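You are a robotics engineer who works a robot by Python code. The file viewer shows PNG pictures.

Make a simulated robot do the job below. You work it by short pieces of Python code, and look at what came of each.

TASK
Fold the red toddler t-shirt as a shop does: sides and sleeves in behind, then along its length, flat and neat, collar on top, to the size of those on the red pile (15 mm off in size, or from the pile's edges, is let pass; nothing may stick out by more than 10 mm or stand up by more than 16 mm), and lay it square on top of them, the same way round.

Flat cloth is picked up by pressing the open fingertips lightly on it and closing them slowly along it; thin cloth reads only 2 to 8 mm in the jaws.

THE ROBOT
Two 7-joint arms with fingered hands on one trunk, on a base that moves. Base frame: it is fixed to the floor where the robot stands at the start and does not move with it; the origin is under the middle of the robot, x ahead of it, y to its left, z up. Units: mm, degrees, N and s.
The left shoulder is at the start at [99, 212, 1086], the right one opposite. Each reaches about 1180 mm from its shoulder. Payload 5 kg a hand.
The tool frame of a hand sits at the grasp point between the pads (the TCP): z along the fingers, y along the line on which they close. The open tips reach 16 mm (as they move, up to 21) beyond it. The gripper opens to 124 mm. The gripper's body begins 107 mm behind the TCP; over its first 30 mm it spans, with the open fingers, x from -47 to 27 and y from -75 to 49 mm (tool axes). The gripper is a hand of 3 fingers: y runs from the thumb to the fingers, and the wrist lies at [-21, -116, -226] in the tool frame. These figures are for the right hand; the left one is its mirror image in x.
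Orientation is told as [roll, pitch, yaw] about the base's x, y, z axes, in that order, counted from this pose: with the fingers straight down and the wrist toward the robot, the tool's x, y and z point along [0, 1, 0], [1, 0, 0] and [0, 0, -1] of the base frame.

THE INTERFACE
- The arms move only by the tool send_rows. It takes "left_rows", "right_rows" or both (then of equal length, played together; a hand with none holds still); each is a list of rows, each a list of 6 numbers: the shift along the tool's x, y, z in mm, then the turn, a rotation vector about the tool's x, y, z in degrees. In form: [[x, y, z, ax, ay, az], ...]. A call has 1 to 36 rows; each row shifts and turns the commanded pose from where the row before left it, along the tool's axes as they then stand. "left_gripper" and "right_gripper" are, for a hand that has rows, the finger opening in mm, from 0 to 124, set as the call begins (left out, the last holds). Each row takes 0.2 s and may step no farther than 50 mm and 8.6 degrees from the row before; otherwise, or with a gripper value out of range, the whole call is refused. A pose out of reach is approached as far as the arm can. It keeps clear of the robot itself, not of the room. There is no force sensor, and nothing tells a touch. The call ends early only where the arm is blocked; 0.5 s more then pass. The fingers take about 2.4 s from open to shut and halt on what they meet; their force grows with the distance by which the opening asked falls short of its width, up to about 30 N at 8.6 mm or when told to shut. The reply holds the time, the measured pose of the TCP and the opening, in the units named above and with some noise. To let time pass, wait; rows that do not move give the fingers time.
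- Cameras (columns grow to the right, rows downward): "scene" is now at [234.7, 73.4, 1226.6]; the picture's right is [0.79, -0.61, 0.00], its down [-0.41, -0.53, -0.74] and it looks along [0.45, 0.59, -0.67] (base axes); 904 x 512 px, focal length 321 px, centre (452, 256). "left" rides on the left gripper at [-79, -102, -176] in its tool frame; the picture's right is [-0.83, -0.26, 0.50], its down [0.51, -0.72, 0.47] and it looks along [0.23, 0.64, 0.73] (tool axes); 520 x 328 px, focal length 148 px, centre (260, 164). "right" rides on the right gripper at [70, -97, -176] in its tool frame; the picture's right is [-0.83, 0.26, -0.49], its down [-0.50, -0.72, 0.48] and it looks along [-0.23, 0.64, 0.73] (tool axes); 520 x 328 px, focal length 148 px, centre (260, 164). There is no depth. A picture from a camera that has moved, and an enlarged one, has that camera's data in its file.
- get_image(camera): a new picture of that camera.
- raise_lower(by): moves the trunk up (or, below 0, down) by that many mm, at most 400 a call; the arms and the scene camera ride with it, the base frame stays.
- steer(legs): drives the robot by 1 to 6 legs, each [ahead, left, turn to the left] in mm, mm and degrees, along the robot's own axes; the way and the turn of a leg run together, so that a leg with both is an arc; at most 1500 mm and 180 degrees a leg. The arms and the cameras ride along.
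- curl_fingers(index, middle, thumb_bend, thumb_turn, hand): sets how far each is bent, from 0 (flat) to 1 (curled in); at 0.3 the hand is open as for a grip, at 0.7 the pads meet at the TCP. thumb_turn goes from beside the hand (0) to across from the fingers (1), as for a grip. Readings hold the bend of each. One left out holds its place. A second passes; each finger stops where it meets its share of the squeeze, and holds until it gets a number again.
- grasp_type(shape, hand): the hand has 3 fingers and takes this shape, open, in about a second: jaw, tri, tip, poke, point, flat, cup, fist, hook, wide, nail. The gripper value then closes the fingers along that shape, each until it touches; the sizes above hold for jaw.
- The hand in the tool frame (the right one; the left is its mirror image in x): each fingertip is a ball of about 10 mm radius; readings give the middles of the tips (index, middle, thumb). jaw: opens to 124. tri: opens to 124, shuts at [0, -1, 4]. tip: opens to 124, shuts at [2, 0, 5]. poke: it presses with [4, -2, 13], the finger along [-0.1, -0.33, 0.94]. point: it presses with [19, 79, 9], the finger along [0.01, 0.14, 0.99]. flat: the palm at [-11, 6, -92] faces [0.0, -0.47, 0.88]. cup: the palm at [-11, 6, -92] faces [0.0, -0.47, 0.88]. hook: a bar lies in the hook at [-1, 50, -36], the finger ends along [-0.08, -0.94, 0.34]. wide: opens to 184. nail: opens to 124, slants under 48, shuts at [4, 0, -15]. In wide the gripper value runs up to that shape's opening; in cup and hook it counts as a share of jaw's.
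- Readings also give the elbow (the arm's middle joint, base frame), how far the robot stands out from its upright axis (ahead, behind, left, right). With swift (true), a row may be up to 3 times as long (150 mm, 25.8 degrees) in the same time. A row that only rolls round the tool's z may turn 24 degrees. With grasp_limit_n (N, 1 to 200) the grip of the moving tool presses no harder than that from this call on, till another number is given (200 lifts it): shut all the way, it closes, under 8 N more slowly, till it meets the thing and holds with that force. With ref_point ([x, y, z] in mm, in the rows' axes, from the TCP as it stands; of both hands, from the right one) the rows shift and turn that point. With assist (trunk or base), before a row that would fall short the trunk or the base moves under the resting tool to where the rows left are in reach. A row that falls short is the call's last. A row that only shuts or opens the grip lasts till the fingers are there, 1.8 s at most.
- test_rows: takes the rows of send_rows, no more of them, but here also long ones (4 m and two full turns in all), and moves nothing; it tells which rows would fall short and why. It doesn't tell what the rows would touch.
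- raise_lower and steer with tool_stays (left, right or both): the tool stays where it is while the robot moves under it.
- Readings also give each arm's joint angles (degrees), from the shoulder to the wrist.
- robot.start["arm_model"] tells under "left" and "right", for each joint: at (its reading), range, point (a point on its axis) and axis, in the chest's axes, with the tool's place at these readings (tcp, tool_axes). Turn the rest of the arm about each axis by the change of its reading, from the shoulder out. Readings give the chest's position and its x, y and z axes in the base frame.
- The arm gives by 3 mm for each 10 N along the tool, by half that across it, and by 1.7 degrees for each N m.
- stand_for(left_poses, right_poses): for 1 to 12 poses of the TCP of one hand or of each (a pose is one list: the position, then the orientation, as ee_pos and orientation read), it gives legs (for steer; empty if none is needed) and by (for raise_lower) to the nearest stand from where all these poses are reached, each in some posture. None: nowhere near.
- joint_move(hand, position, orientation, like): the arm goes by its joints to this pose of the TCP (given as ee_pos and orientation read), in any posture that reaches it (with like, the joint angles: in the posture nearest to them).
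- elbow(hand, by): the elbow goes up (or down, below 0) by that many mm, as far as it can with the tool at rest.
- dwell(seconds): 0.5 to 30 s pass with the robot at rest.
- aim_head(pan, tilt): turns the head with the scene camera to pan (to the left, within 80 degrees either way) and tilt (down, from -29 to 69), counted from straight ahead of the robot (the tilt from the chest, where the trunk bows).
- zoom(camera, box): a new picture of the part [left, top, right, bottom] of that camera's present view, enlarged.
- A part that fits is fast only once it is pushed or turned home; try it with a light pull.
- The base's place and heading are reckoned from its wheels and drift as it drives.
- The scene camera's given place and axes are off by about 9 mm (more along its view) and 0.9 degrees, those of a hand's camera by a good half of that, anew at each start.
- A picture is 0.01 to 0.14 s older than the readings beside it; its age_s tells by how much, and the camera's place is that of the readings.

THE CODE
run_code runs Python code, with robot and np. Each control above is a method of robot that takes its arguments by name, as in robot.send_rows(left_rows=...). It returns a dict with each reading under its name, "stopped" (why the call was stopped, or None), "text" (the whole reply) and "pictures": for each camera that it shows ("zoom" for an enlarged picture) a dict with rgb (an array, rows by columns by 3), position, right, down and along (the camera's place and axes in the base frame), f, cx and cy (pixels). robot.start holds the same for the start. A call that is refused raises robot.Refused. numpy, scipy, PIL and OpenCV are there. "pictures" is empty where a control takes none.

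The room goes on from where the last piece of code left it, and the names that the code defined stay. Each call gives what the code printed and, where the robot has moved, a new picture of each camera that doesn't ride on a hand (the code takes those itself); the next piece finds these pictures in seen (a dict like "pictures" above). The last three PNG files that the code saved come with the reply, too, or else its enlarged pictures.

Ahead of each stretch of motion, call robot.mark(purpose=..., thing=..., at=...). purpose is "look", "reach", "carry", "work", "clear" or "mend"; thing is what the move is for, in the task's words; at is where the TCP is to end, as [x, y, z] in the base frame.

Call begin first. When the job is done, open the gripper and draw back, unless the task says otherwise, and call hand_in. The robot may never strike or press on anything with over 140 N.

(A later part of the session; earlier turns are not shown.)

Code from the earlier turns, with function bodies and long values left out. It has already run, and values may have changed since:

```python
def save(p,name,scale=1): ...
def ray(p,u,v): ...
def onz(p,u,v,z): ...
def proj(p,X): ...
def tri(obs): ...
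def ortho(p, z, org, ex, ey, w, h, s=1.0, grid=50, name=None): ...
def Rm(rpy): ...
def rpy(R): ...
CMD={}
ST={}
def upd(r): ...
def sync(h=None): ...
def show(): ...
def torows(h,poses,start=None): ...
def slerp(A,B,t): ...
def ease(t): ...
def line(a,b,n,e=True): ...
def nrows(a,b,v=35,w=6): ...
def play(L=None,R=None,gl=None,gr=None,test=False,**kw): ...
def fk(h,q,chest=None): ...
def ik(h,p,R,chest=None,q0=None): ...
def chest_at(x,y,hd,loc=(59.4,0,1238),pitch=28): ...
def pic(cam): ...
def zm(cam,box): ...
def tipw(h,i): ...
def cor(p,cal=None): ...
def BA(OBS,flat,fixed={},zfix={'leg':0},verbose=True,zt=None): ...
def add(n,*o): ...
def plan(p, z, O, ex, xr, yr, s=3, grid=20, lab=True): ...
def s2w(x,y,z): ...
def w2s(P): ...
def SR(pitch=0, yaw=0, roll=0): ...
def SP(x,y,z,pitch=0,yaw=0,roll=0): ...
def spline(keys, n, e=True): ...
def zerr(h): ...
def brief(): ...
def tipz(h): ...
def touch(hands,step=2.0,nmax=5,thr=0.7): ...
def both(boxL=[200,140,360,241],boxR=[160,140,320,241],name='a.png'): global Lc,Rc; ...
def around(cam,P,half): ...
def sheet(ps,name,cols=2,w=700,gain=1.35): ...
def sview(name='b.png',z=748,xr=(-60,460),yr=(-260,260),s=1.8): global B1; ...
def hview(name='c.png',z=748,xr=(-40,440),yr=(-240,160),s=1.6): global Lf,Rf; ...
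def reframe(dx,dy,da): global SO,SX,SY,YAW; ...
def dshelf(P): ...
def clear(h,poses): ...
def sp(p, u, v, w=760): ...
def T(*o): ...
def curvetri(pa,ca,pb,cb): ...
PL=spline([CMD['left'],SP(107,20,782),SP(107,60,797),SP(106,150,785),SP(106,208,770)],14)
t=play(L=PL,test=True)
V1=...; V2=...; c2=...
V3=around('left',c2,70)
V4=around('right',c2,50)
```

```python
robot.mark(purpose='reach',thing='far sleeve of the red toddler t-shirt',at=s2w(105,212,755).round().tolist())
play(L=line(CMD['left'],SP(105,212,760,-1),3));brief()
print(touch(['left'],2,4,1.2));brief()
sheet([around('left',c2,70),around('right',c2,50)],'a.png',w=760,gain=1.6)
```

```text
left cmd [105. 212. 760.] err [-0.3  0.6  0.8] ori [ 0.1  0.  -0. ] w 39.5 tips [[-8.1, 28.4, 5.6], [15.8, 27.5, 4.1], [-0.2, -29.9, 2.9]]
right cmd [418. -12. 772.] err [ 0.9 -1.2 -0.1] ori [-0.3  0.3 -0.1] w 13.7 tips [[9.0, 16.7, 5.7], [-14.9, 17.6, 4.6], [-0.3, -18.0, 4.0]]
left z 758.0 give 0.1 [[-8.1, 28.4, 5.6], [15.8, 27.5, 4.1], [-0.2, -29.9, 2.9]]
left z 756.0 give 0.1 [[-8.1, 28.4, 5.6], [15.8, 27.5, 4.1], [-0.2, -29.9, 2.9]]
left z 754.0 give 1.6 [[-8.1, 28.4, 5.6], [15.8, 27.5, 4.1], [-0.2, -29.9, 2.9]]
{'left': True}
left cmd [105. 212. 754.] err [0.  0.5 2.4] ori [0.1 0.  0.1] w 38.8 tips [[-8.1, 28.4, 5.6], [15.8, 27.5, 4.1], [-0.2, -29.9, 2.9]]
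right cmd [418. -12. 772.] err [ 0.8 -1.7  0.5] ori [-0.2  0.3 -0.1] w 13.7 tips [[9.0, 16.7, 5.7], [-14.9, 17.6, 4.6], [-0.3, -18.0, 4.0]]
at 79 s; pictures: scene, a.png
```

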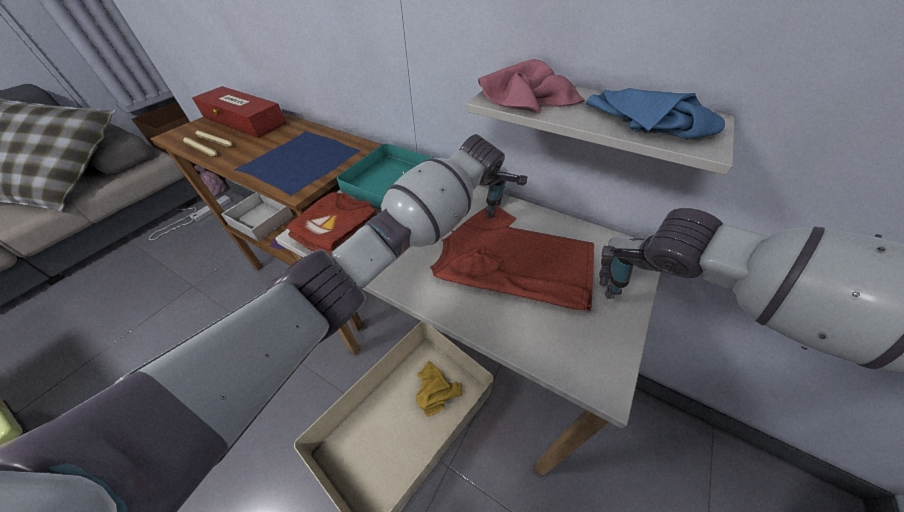

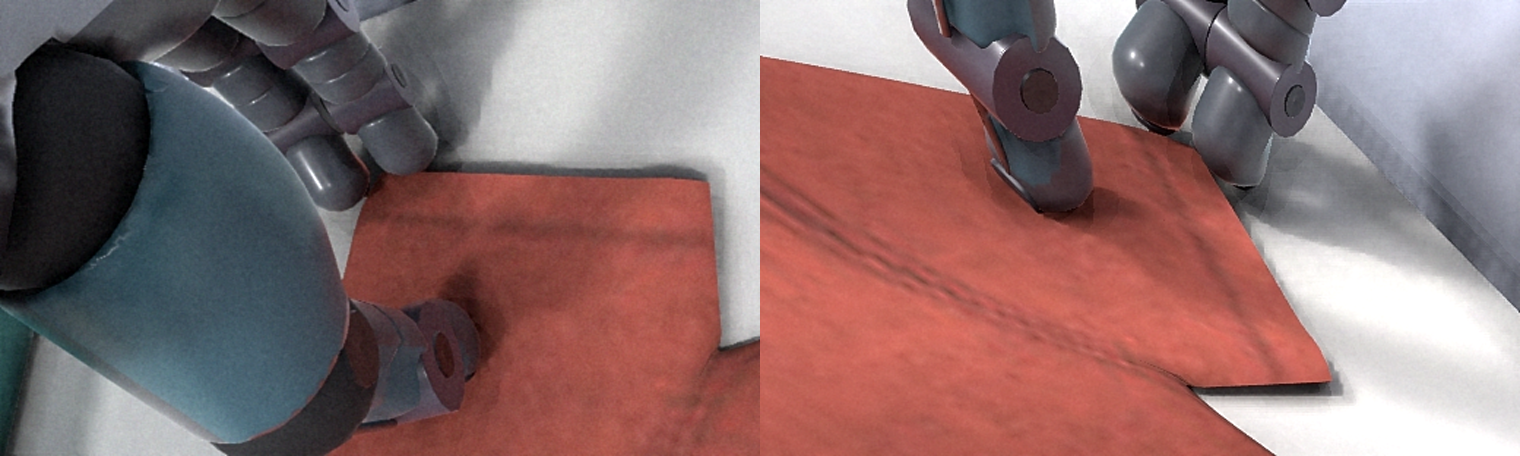

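```python
robot.mark(purpose='work',thing='pinch the far sleeve of the red toddler t-shirt',at=s2w(105,195,753).round().tolist())
def b1(h): print(h,'cmd',w2s(CMD[h][0]),'err',w2s(ST[h+'_ee_pos'])-w2s(CMD[h][0]),'w',ST[h+'_width'],'tips',ST[h+'_fingertips'])
for w,y,z in ((28,207,753.5),(18,202,753.3)):
    play(L=line(CMD['left'],SP(105,y,z,-1),2,False),gl=w);b1('left')
c2=s2w(106,200,750)
sheet([around('left',c2,70),around('right',c2,50)],'a.png',w=760,gain=1.6)
```

```text
left cmd [105.  207.  753.5] err [0.2 0.9 0.2] w 21.5 tips [[-7.8, 15.1, 3.1], [16.0, 18.3, 2.7], [-0.5, -9.9, 0.3]]
left cmd [105.  202.  753.3] err [-0.2  0.1  1.6] w 17.7 tips [[-8.0, 16.6, 4.4], [16.0, 18.5, 3.9], [0.1, -14.2, 1.6]]
at 81 s; pictures: scene, a.png
```

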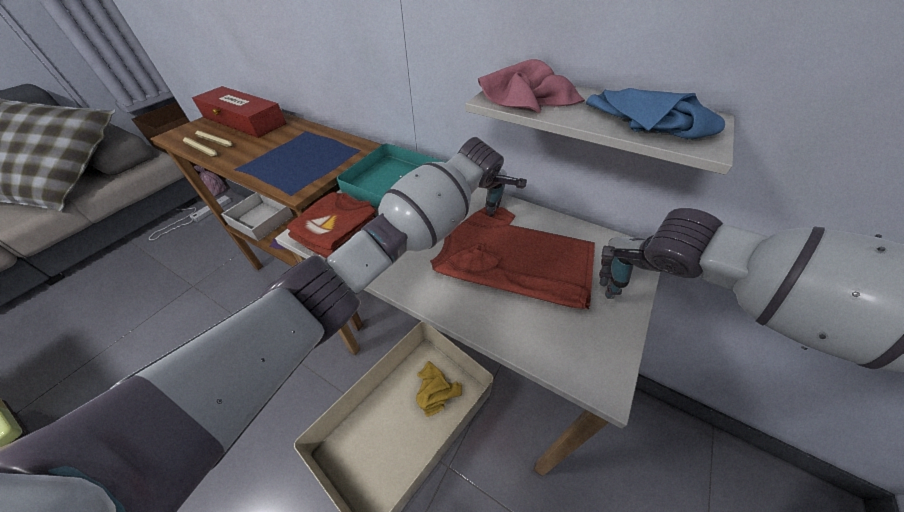

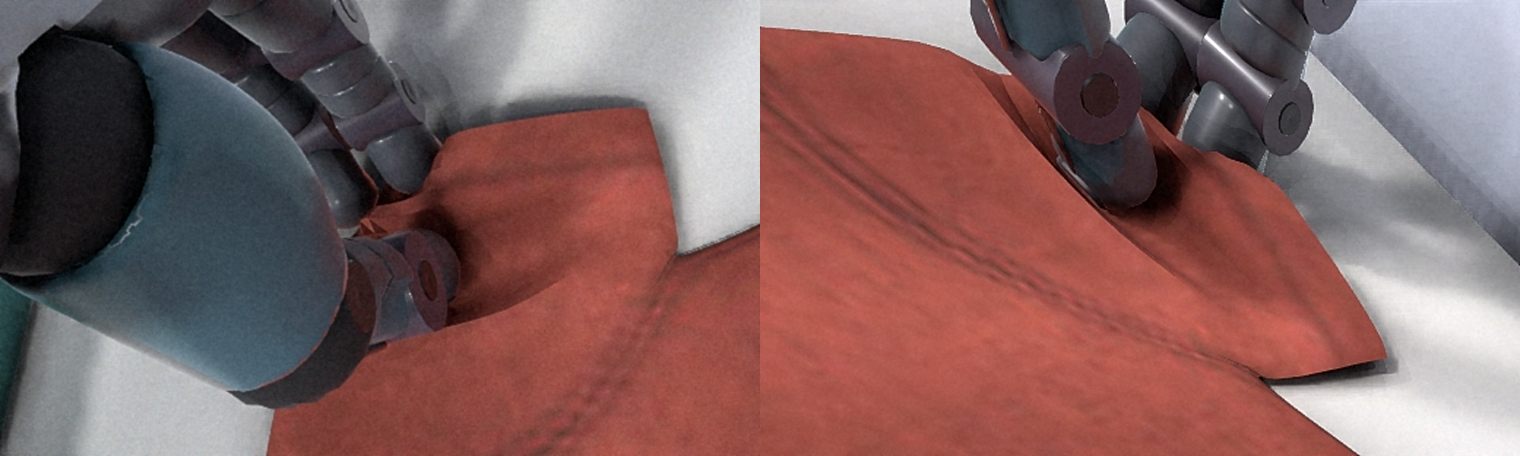

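```python
play(L=line(CMD['left'],SP(105,199,753.3,-1),2,False),gl=9);b1('left')
play(L=line(CMD['left'],SP(105,198,753.5,-1),2,False),gl=0);b1('left')
robot.mark(purpose='work',thing='fold the far side of the red toddler t-shirt',at=s2w(105,180,785).round().tolist())
PL=spline([CMD['left'],SP(105,196,764,-2),SP(105,180,785,-8)],6);print(clear('left',PL))
play(L=PL);b1('left')
c2=s2w(106,185,770)
sheet([around('left',c2,70),around('right',c2,60)],'a.png',w=760,gain=1.6);sview(z=749,xr=(-40,440),yr=(-140,280),s=2.0)
```

```text
left cmd [105.  199.  753.3] err [0.1 0.6 0.7] w 10.6 tips [[-9.1, 11.9, 3.3], [14.7, 10.6, 2.5], [0.0, -5.7, -0.3]]
left cmd [105.  198.  753.5] err [-0.5  0.6  0.8] w 5.1 tips [[-8.8, 13.5, 3.9], [16.0, 7.9, 1.7], [0.4, -5.3, 1.6]]
(23, 94)
left cmd [105. 180. 785.] err [0.1 0.3 0.1] w 2.1 tips [[-12.1, 10.9, 5.6], [15.3, 7.2, 2.3], [-0.9, -4.9, 1.0]]
at 86 s; pictures: scene, a.png, b.png
```

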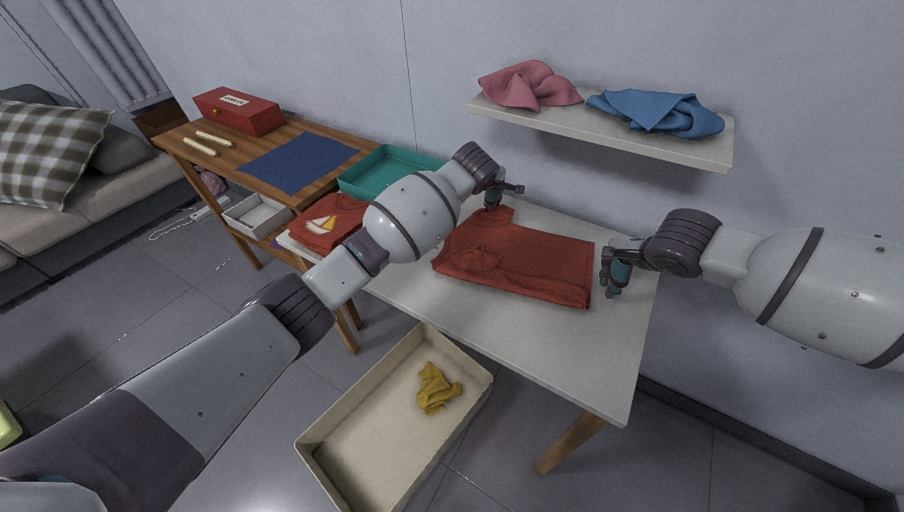

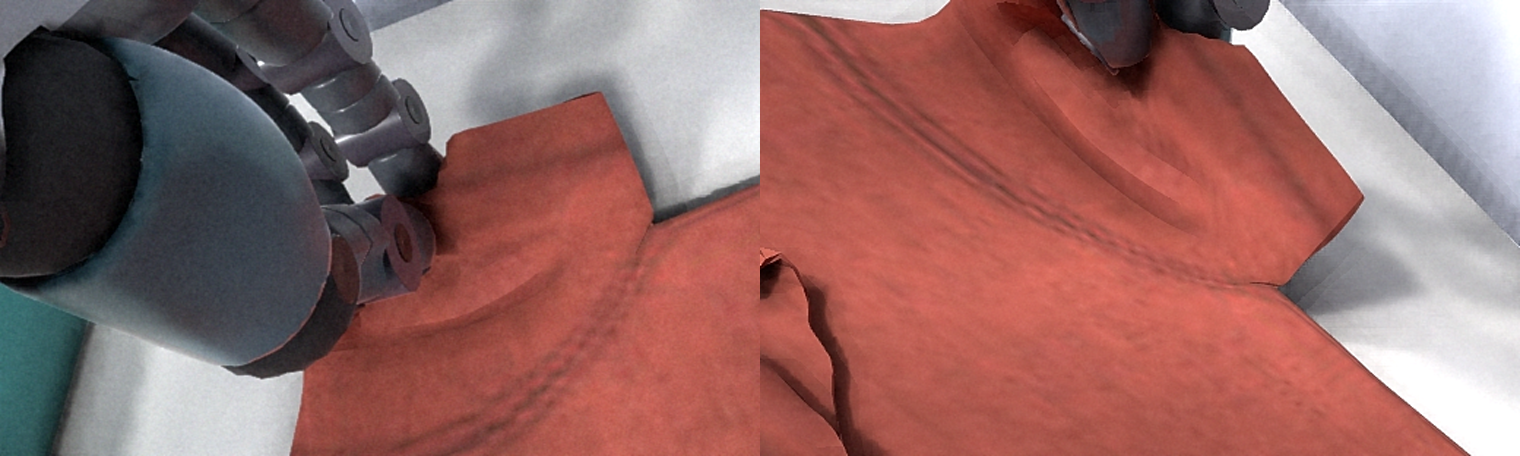

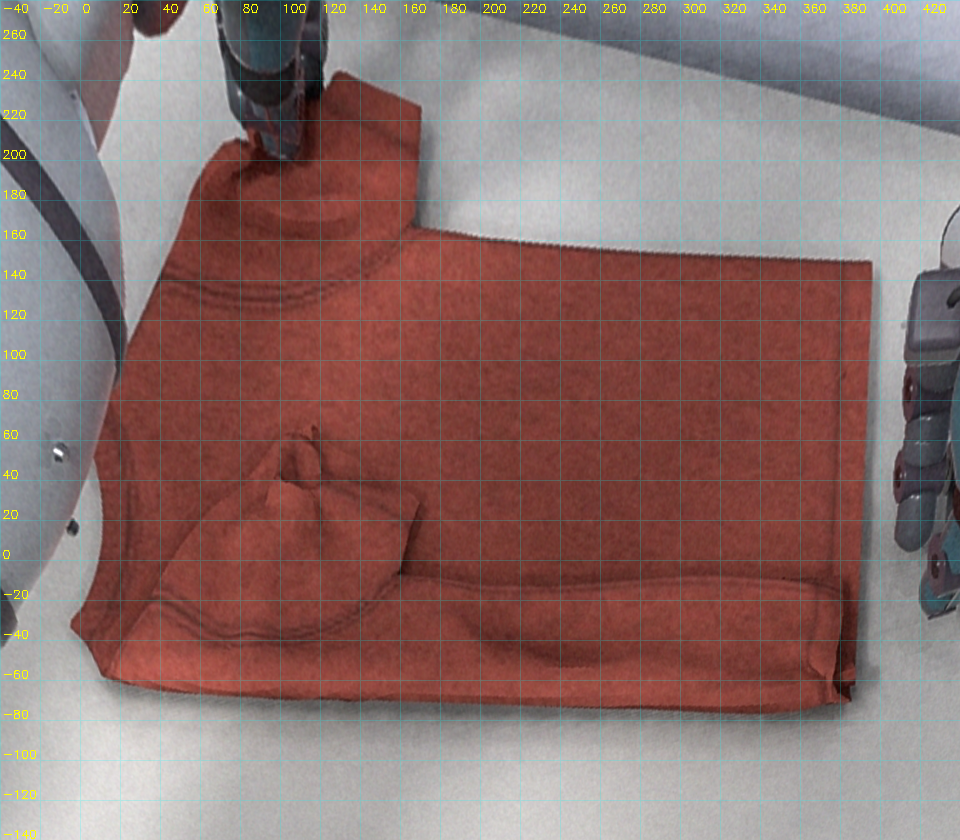

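```python
reframe(-2,17.5,-2.2);print(w2s(CMD['left'][0]))
PL=spline([CMD['left'],SP(101,135,828,-12),SP(101,85,858,-17),SP(101,30,846,-22),SP(101,-22,803,-25)],18)
print(clear('left',PL))
t=play(L=PL,test=True)
if 'fall short' not in t['text']:
    robot.mark(purpose='work',thing='fold the far side of the red toddler t-shirt',at=PL[-1][0].round().tolist())
    play(L=PL);b1('left');sview(z=750,xr=(-40,440),yr=(-140,220),s=2.2)
    c=s2w(310,90,755)
    V1,V2,V3=around('scene',c,75),around('right',c,100),around('left',c,80)
    sheet([V1,V2,V3,around('right',s2w(100,10,780),90)],'a.png',w=760,gain=1.5)
```

```text
[100.7 166.5 785. ]
(41, 32)
every row is in reach
left fingertips at the last pose, as now bent (base frame): [[711.0, 613.0, 803.0], [692.0, 633.0, 804.0], [691.0, 614.0, 800.0]]
left cmd [101. -22. 803.] err [-0.3  0.4  0.2] w 1.9 tips [[-12.1, 10.9, 5.6], [14.9, 7.6, 3.1], [-0.5, -3.6, 1.3]]
at 94 s; pictures: scene, b.png, a.png
```

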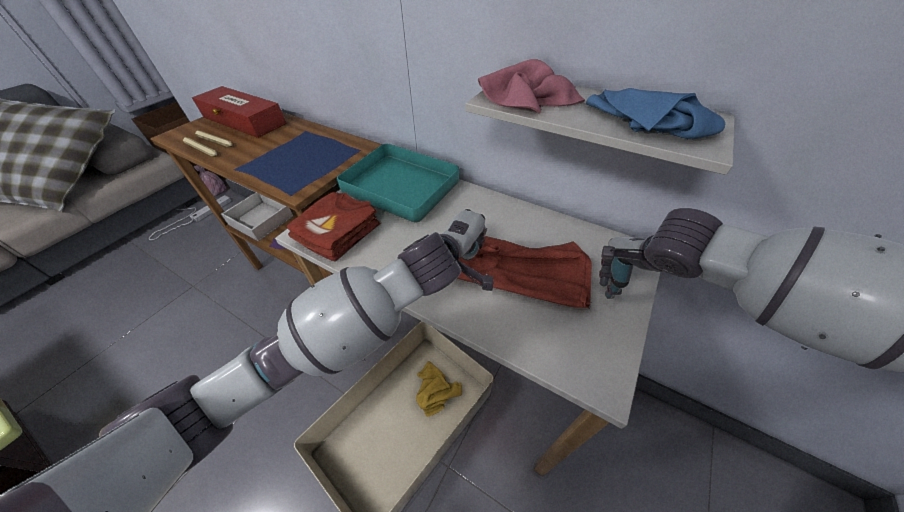

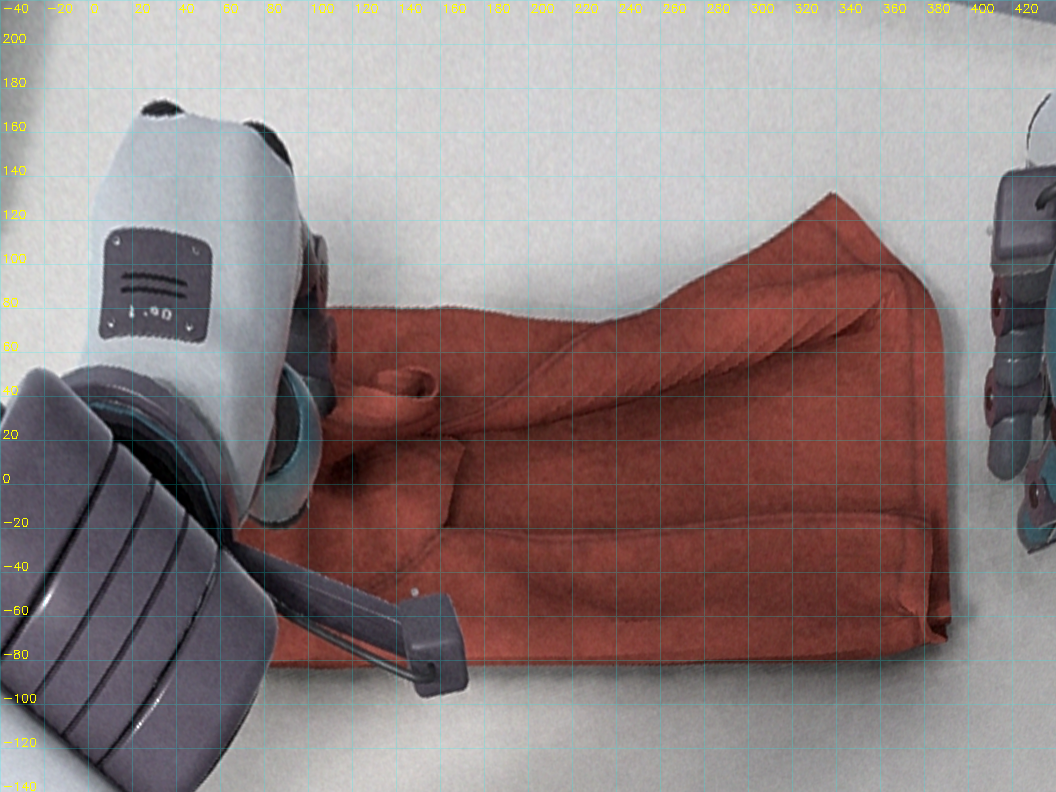

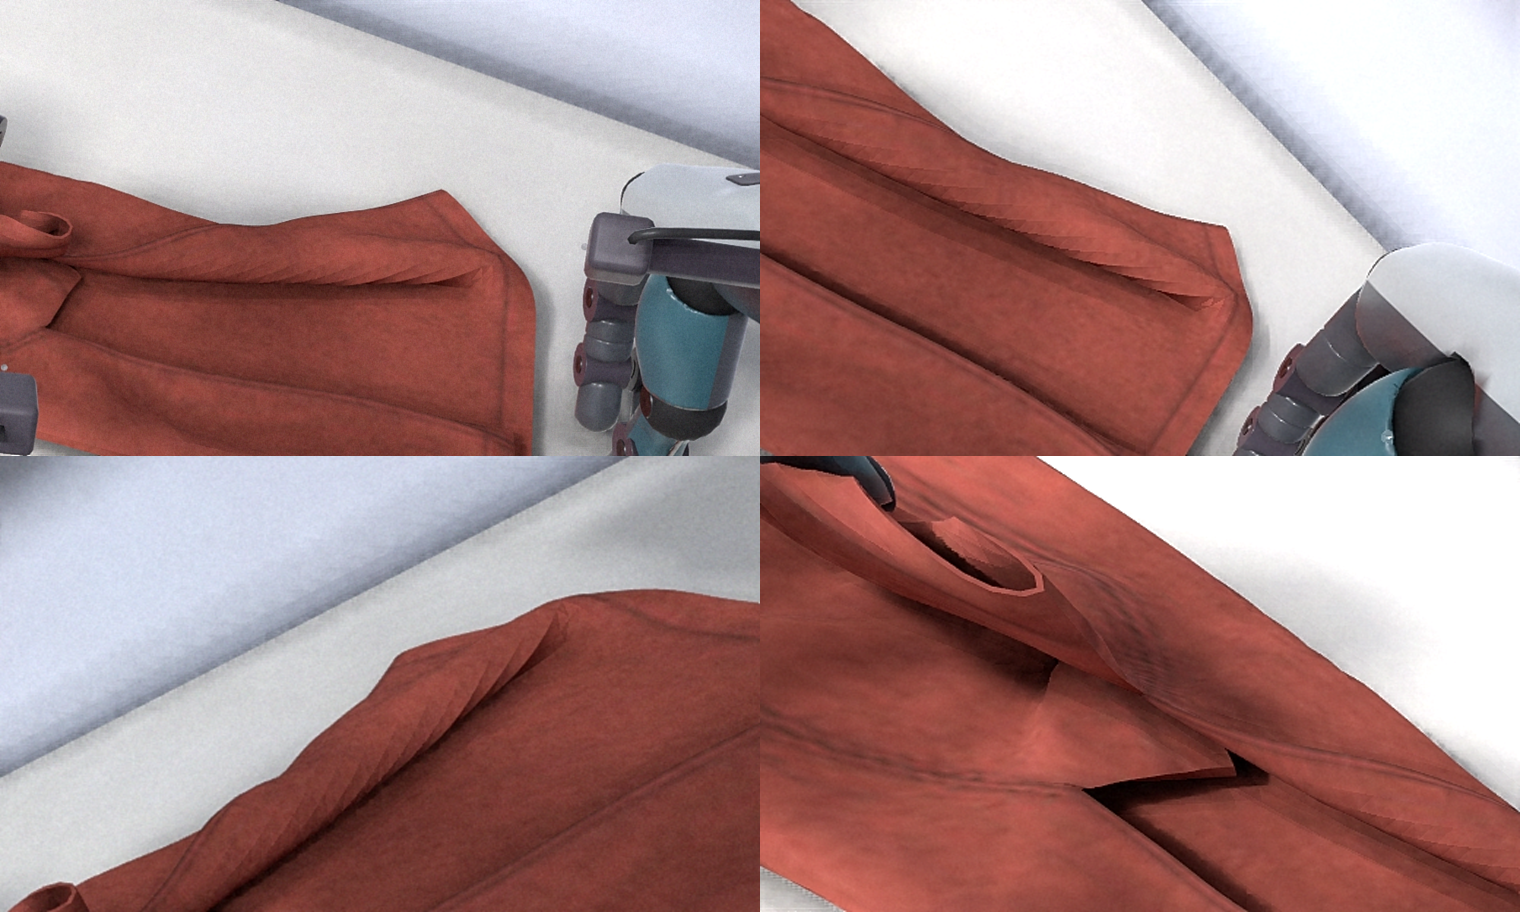

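```python
print('corner',T(sp(V1,442,190),sp(V2,466,227),sp(V3,398,198)))
print('hemseam x ridge',T(sp(V1,492,254),sp(V2,468,284),sp(V3,565,141)))
print('seam');curvetri(V2,[(10,80),(60,88),(110,104),(160,122),(200,138),(250,162),(320,178),(380,200),(430,218)],V1,[(90,257),(125,251),(160,240),(200,229),(235,225),(265,224),(300,217),(350,210),(400,201),(442,190)])
print('ridge foot');curvetri(V2,[(20,132),(100,168),(200,208),(300,250),(400,295)],V1,[(85,268),(150,277),(220,281),(300,283),(380,283),(440,282),(480,270)])
c=s2w(230,55,760)
sheet([around('right',c,70),around('scene',c,45),around('left',c,70),around('right',s2w(330,100,755),60)],'a.png',w=760,gain=1.7)
```

```text
corner (array([339.6, 137.8, 743.1]), array([1.2, 3. , 4.2]))
hemseam x ridge (array([362.3,  76.7, 766. ]), array([1.8, 6. , 7.6]))
seam
(10, 80) [202.3  12.8 788.3] 0.0
(60, 88) [216.2  17.7 794. ] 0.0
(110, 104) [223.7  28.7 788.5] 0.0
(160, 122) [236.8  36.  787.8] 0.0
(200, 138) [250.7  38.8 790.5] 0.0
(250, 162) [255.2  63.6 767.6] 0.0
(320, 178) [285.9  63.4 785.6] 0.0
(380, 200) [304.8  85.7 774.2] 0.0
(430, 218) [323.5 111.5 760.1] 0.0
ridge foot
(20, 132) [204.2   9.5 769.4] 0.0
(100, 168) [224.4  20.1 763.3] 0.0
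(200, 208) [242.3  51.3 734.6] 0.0
(300, 250) [280.9  74.9 721.5] 0.0
(400, 295) [340.3  43.2 778.3] 0.0
at 97 s; pictures: a.png
```

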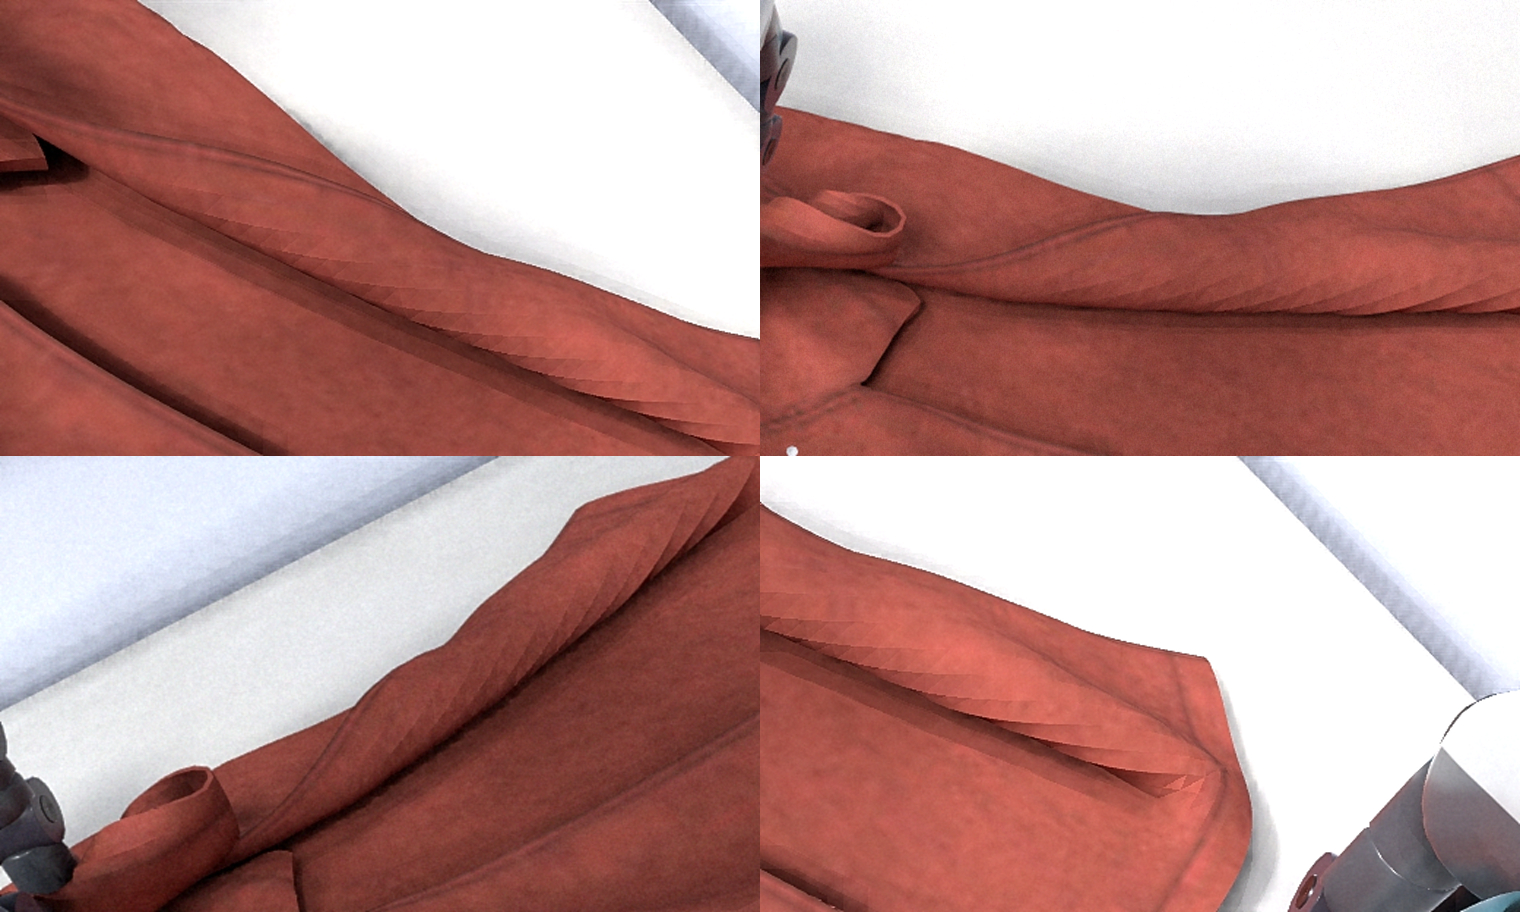

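```python
U2,U1,U3=around('right',c,70),around('scene',c,45),around('left',c,70)
for p in (U1,U2,U3): print(w2s(cor(p)['position']))
seam3=[(240,385),(270,360),(300,328),(325,295),(350,255),(385,222),(420,200),(445,188),(490,145),(540,100),(577,54)]
print('seam R-L');curvetri(U2,[(60,125),(130,137),(200,146),(270,165),(340,188),(410,215),(480,250),(560,270),(640,302),(710,328)],U3,seam3)
print('seam S-L');curvetri(U1,[(160,270),(230,263),(290,246),(340,225),(400,212),(470,214),(560,197),(660,184),(750,158)],U3,seam3)
foot3=[(230,410),(300,372),(380,322),(460,268),(540,210),(620,135),(700,70),(745,20)]
print('foot R-L');curvetri(U2,[(100,175),(200,227),(300,272),(400,315),(500,355),(600,395),(700,440)],U3,foot3)
```

```text
[ 238.9 -537.3 1366.7]
[ 363.1 -108.   964.5]
[ 182.1 -185.7  913. ]
seam R-L
(60, 125) [163.7  22.3 756.1] 0.8
(130, 137) [162.   40.2 743. ] 1.3
(200, 146) [159.7  62.4 727.4] 2.3
(270, 165) [157.5  88.9 706.8] 1.9
(340, 188) [155.1 122.6 679.7] 0.6
(410, 215) [169.6 144.6 666.7] 0.0
(480, 250) [242.2  83.4 745.5] 0.0
(560, 270) [253.  117.6 724.3] 0.0
(640, 302) [274.7 148.1 705.4] 0.0
(710, 328) [300.8 169.7 697.2] 0.0
seam S-L
(160, 270) [169.3  22.  756.9] 0.1
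(230, 263) [188.9  29.5 758.7] 0.0
(290, 246) [204.9  39.2 761.2] 0.0
(340, 225) [217.6  55.4 757.8] 0.1
(400, 212) [234.1  71.9 751.9] 0.0
(470, 214) [254.9  84.6 745.1] 0.0
(560, 197) [281.8 117.1 728.6] 0.1
(660, 184) [312.1 137.5 724. ] 0.0
(750, 158) [342.2 181.3 702.3] 0.1
foot R-L
(100, 175) [173.4  21.3 749.3] 0.0
(200, 227) [195.2  27.7 745.9] 0.0
(300, 272) [215.6  38.7 739.5] 0.0
(400, 315) [239.   51.  733.4] 0.0
(500, 355) [265.   66.4 725.9] 0.0
(600, 395) [297.5  77.7 725.9] 0.0
(700, 440) [336.1  76.3 740. ] 0.0
at 100 s; pictures: 295_zoom.png, 297_zoom.png, 299_zoom.png
```

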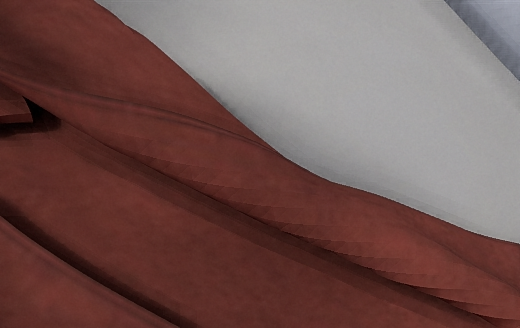

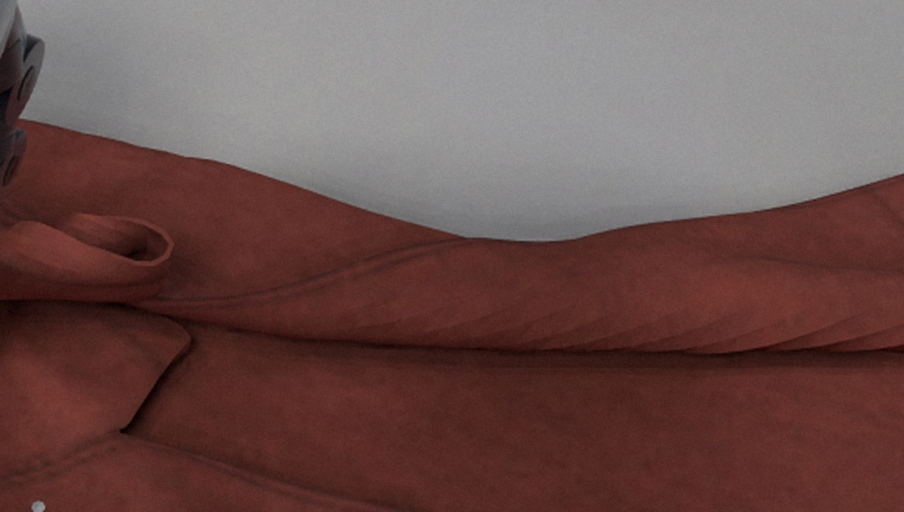

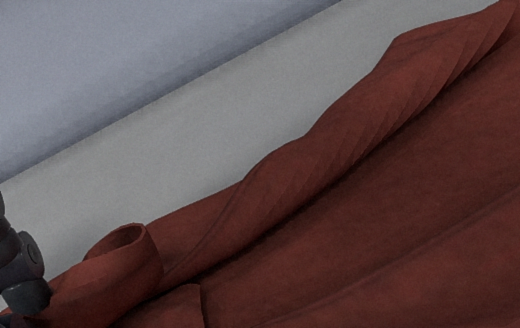

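```python
print(w2s(onz(*sp(V1,442,190),748)),w2s(onz(*sp(V2,466,227),748)))
robot.mark(purpose='reach',thing='far hem corner of the red toddler t-shirt',at=s2w(335,111,762).round().tolist())
PR=spline([CMD['right'],SP(405,25,792,3,2),SP(350,100,796,0,0),SP(335,111,780,0,0),SP(335,111,764,0,0)],14)
print(clear('right',PR))
t=play(R=PR,test=True)
if 'fall short' not in t['text']:
    play(R=PR,gr=32);b1('right')
    c=s2w(338,115,752)
    sheet([around('right',c,65),around('left',c,45),around('scene',c,50),around('right',s2w(140,30,770),70)],'a.png',w=760,gain=1.6)
```

```text
[338.6 134.1 748. ] [338.5 136.2 748. ]
(6, 83)
every row is in reach
right fingertips at the last pose, as now bent (base frame): [[942.0, 510.0, 759.0], [955.0, 490.0, 759.0], [917.0, 483.0, 760.0]]
right cmd [335. 111. 764.] err [ 0.4 -0.9 -0.1] w 30.4 tips [[9.0, 24.2, 5.0], [-15.6, 25.4, 5.4], [0.1, -27.6, 4.2]]
at 104 s; pictures: scene, a.png
```

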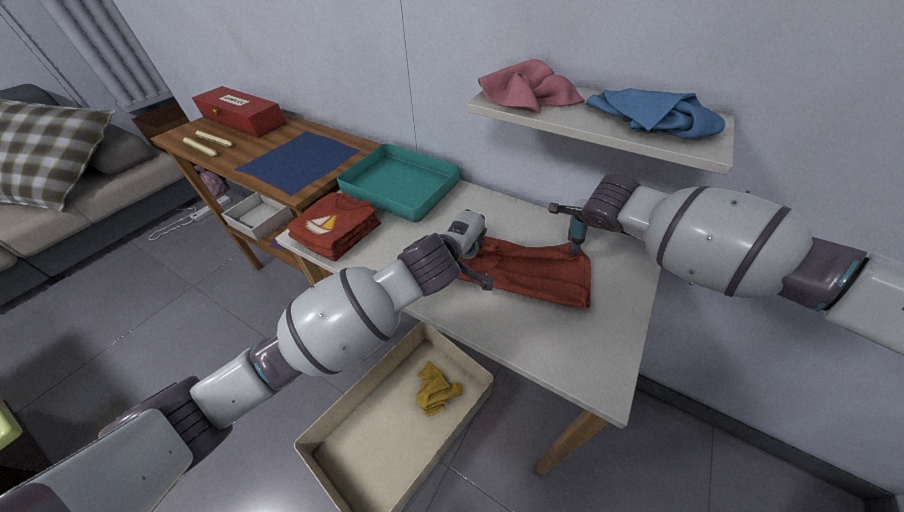

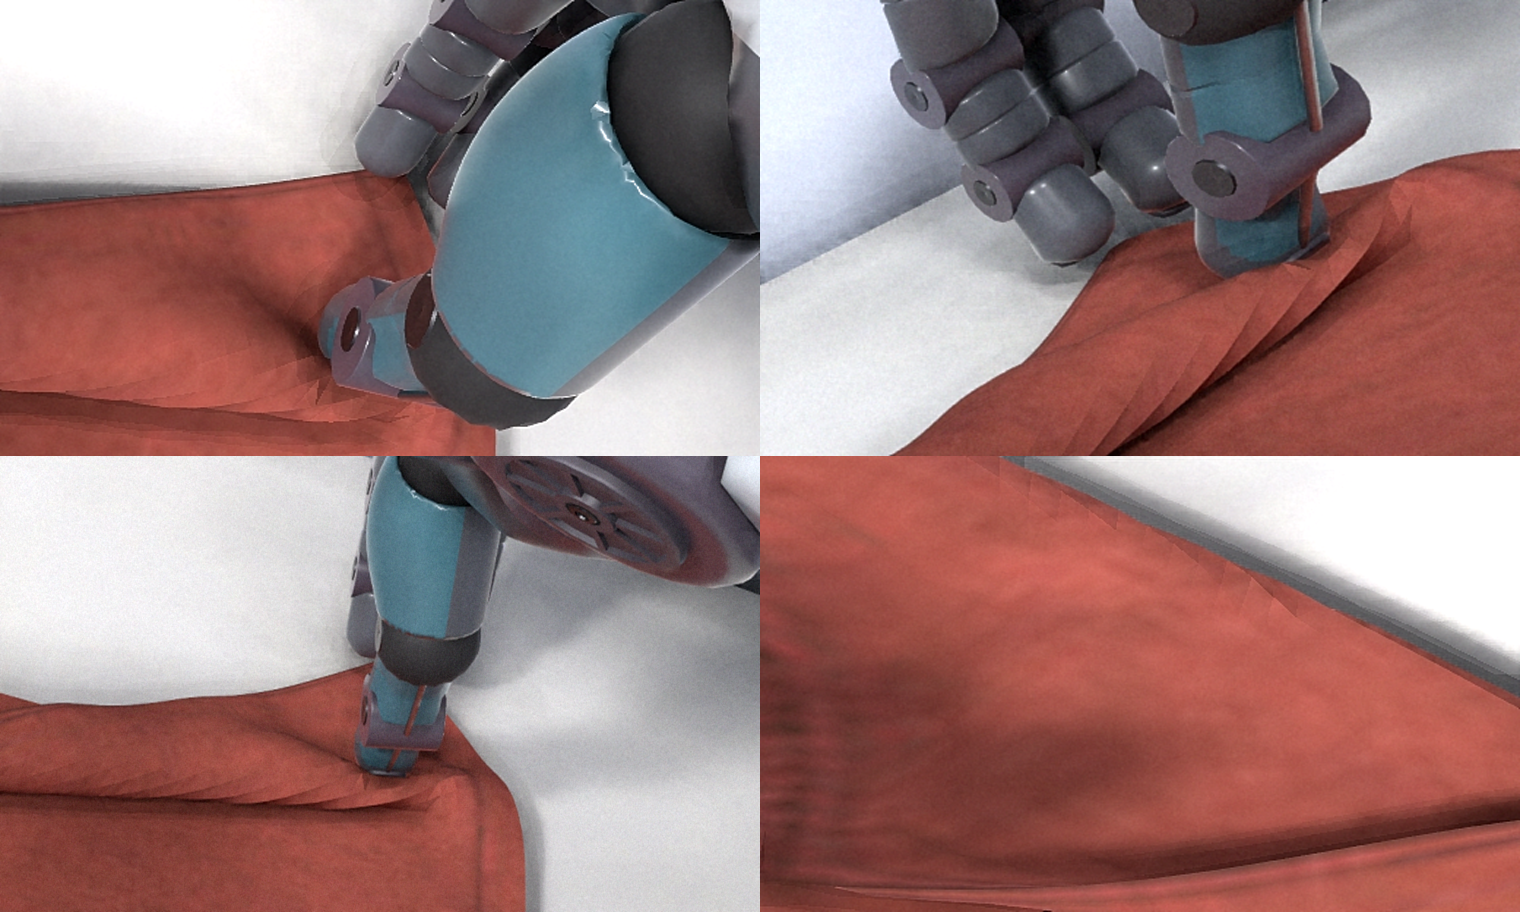

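```python
play(R=[SP(335,111,761.5,2,0)]);b1('right')
print(touch(['right'],2,3,1.2));b1('right')
z=CMD['right'][0][2]
robot.mark(purpose='work',thing='pinch the far hem corner of the red toddler t-shirt',at=s2w(335,101,z).round().tolist())
play(R=line(CMD['right'],SP(335,105,z-0.5,2),3,False),gr=15);b1('right')
play(R=line(CMD['right'],SP(335,102,z-0.5,2),3,False),gr=0);b1('right')
c=s2w(338,105,752)
sheet([around('right',c,65),around('left',c,45)],'a.png',w=760,gain=1.6)
```

```text
right cmd [335.  111.  761.5] err [ 0.2 -1.6 -0.8] w 30.4 tips [[9.0, 24.2, 5.0], [-15.6, 25.4, 5.4], [0.1, -27.6, 4.2]]
right z 759.5 give 0.7 [[9.0, 24.2, 5.0], [-15.6, 25.4, 5.4], [0.1, -27.6, 4.2]]
right z 757.5 give 2.3 [[9.0, 24.2, 5.0], [-15.6, 25.4, 5.4], [0.1, -27.6, 4.2]]
{'right': True}
right cmd [335.  111.  757.5] err [ 0.4 -1.3  1.5] w 30.8 tips [[9.0, 24.2, 5.0], [-15.6, 25.4, 5.4], [0.1, -27.6, 4.2]]
right cmd [335. 105. 757.] err [ 0.4 -1.2 -0.6] w 16.0 tips [[9.1, 9.7, 2.7], [-14.8, 12.9, 2.9], [0.7, -9.3, -0.8]]
right cmd [335. 102. 757.] err [ 0.1 -1.1  0.4] w 4.9 tips [[8.1, 9.8, 3.9], [-14.4, 6.3, 2.5], [-0.4, -7.1, 1.3]]
at 111 s; pictures: scene, a.png
```

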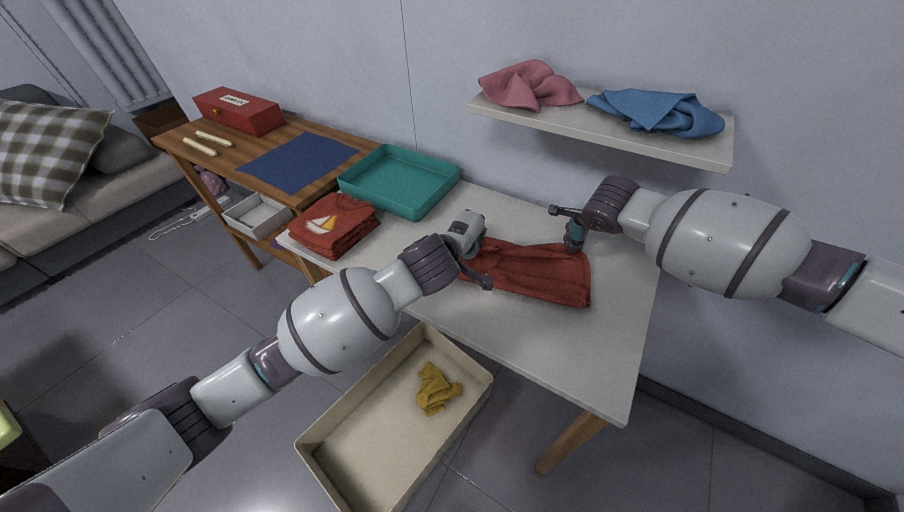

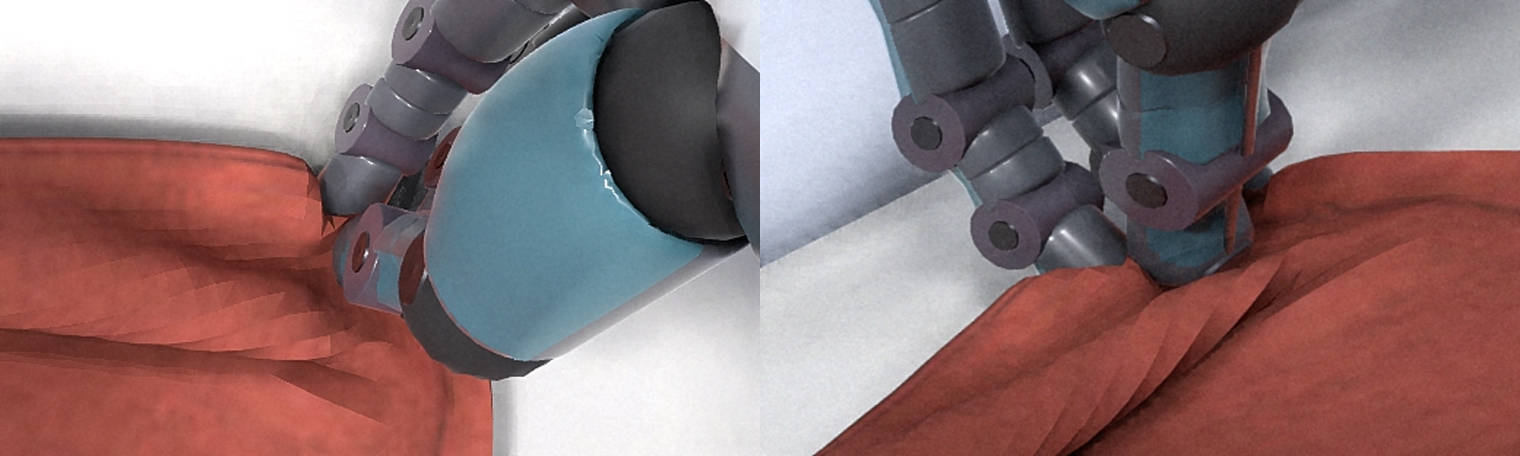

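```python
PR=spline([CMD['right'],SP(337,99,778,-2,4),SP(351,74,800,-10,18),SP(366,48,790,-18,32)],12)
print(clear('right',PR))
t=play(R=PR,test=True)
if 'fall short' not in t['text']:
    robot.mark(purpose='work',thing='fold the far side of the red toddler t-shirt',at=PR[-1][0].round().tolist())
    play(R=PR);b1('right');sview(z=750,xr=(-40,440),yr=(-140,220),s=2.2)
    c=s2w(340,55,760)
    sheet([around('right',c,110),around('left',c,60),around('scene',c,60),around('right',s2w(150,40,770),90)],'a.png',w=760,gain=1.6)
```

```text
(25, 80)
every row is in reach
right fingertips at the last pose, as now bent (base frame): [[898.0, 444.0, 788.0], [915.0, 433.0, 788.0], [897.0, 427.0, 787.0]]
right cmd [366.  48. 790.] err [ 0.4 -1.3 -0.4] w 0.0 tips [[10.5, 7.3, 4.4], [-15.2, 7.2, 4.3], [-1.4, -5.5, 2.5]]
at 117 s; pictures: scene, b.png, a.png
```

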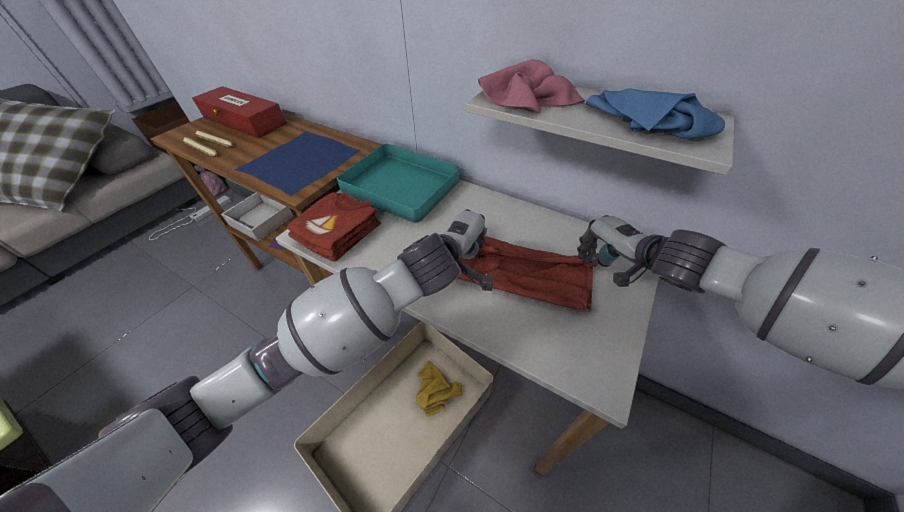

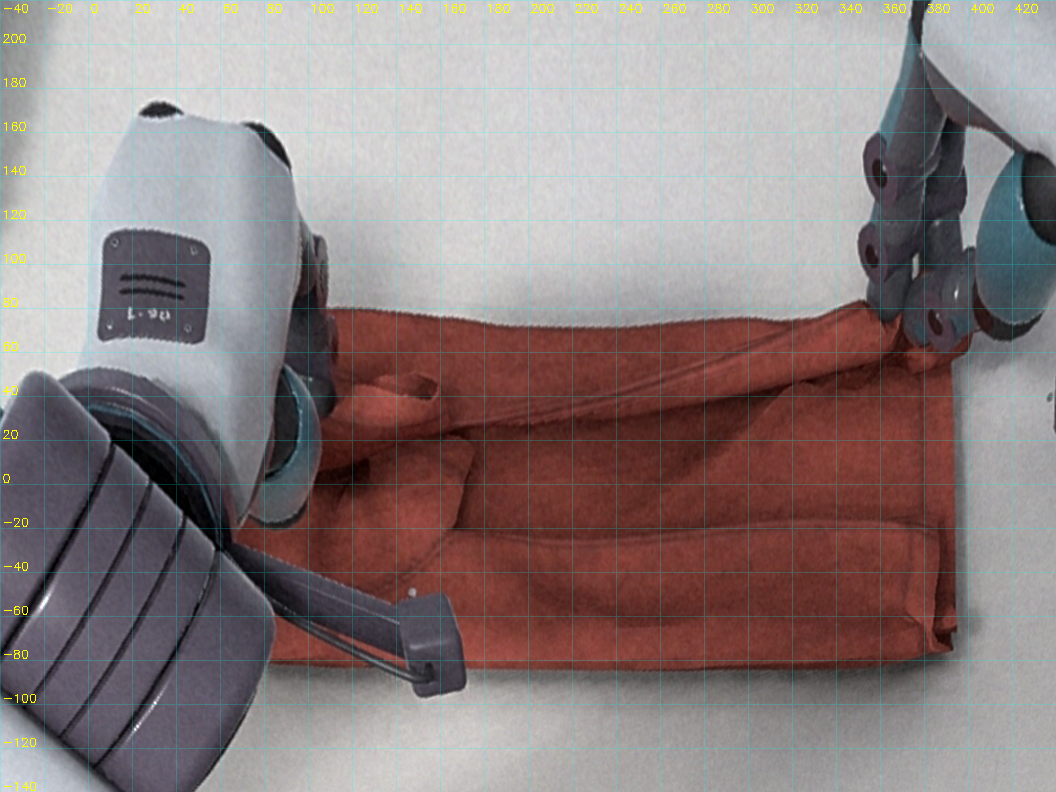

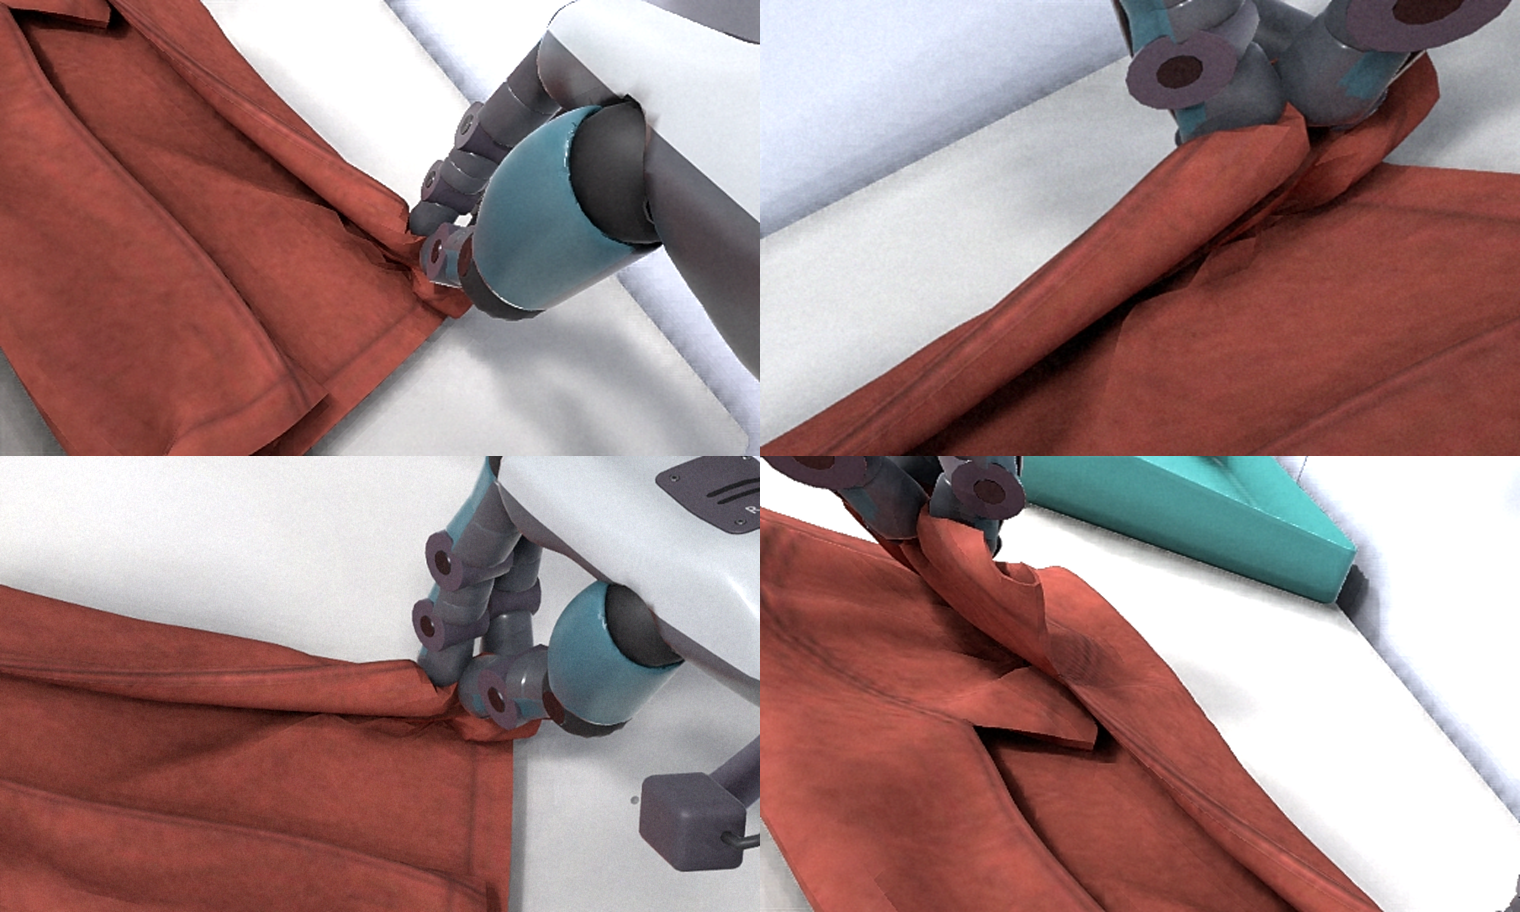

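```python
robot.mark(purpose='work',thing='lay down the far side of the red toddler t-shirt',at=s2w(368,58,769).round().tolist())
PR=spline([CMD['right'],SP(367,60,783,-20,32),SP(368,58,769,-22,32)],6)
PL=spline([CMD['left'],SP(101,-21,790,-27),SP(101,-26,774,-30)],6)
t=play(PL,PR,test=True)
if 'fall short' not in t['text']:
    play(PL,PR);brief();sview(z=750,xr=(-40,440),yr=(-140,220),s=2.2)
    c=s2w(340,55,760)
    sheet([around('right',c,110),around('left',c,60),around('left',s2w(130,10,765),70),around('right',s2w(150,30,765),90)],'a.png',w=760,gain=1.6)
```

```text
every row is in reach
left fingertips at the last pose, as now bent (base frame): [[707.0, 611.0, 775.0], [689.0, 631.0, 775.0], [688.0, 613.0, 771.0]]
right fingertips at the last pose, as now bent (base frame): [[901.0, 448.0, 767.0], [923.0, 437.0, 768.0], [905.0, 432.0, 765.0]]
left cmd [101. -26. 774.] err [-0.4  0.4  0.9] ori [-0.2  0.   0.2] w 1.7 tips [[-12.1, 10.9, 5.6], [14.9, 7.6, 3.1], [0.3, -4.1, 1.3]]
right cmd [368.  58. 769.] err [ 0.1 -1.3  0.5] ori [0.2 0.2 0.1] w 0.0 tips [[10.5, 7.3, 4.4], [-15.2, 7.2, 4.3], [-1.4, -5.5, 2.5]]
at 119 s; pictures: scene, b.png, a.png
```

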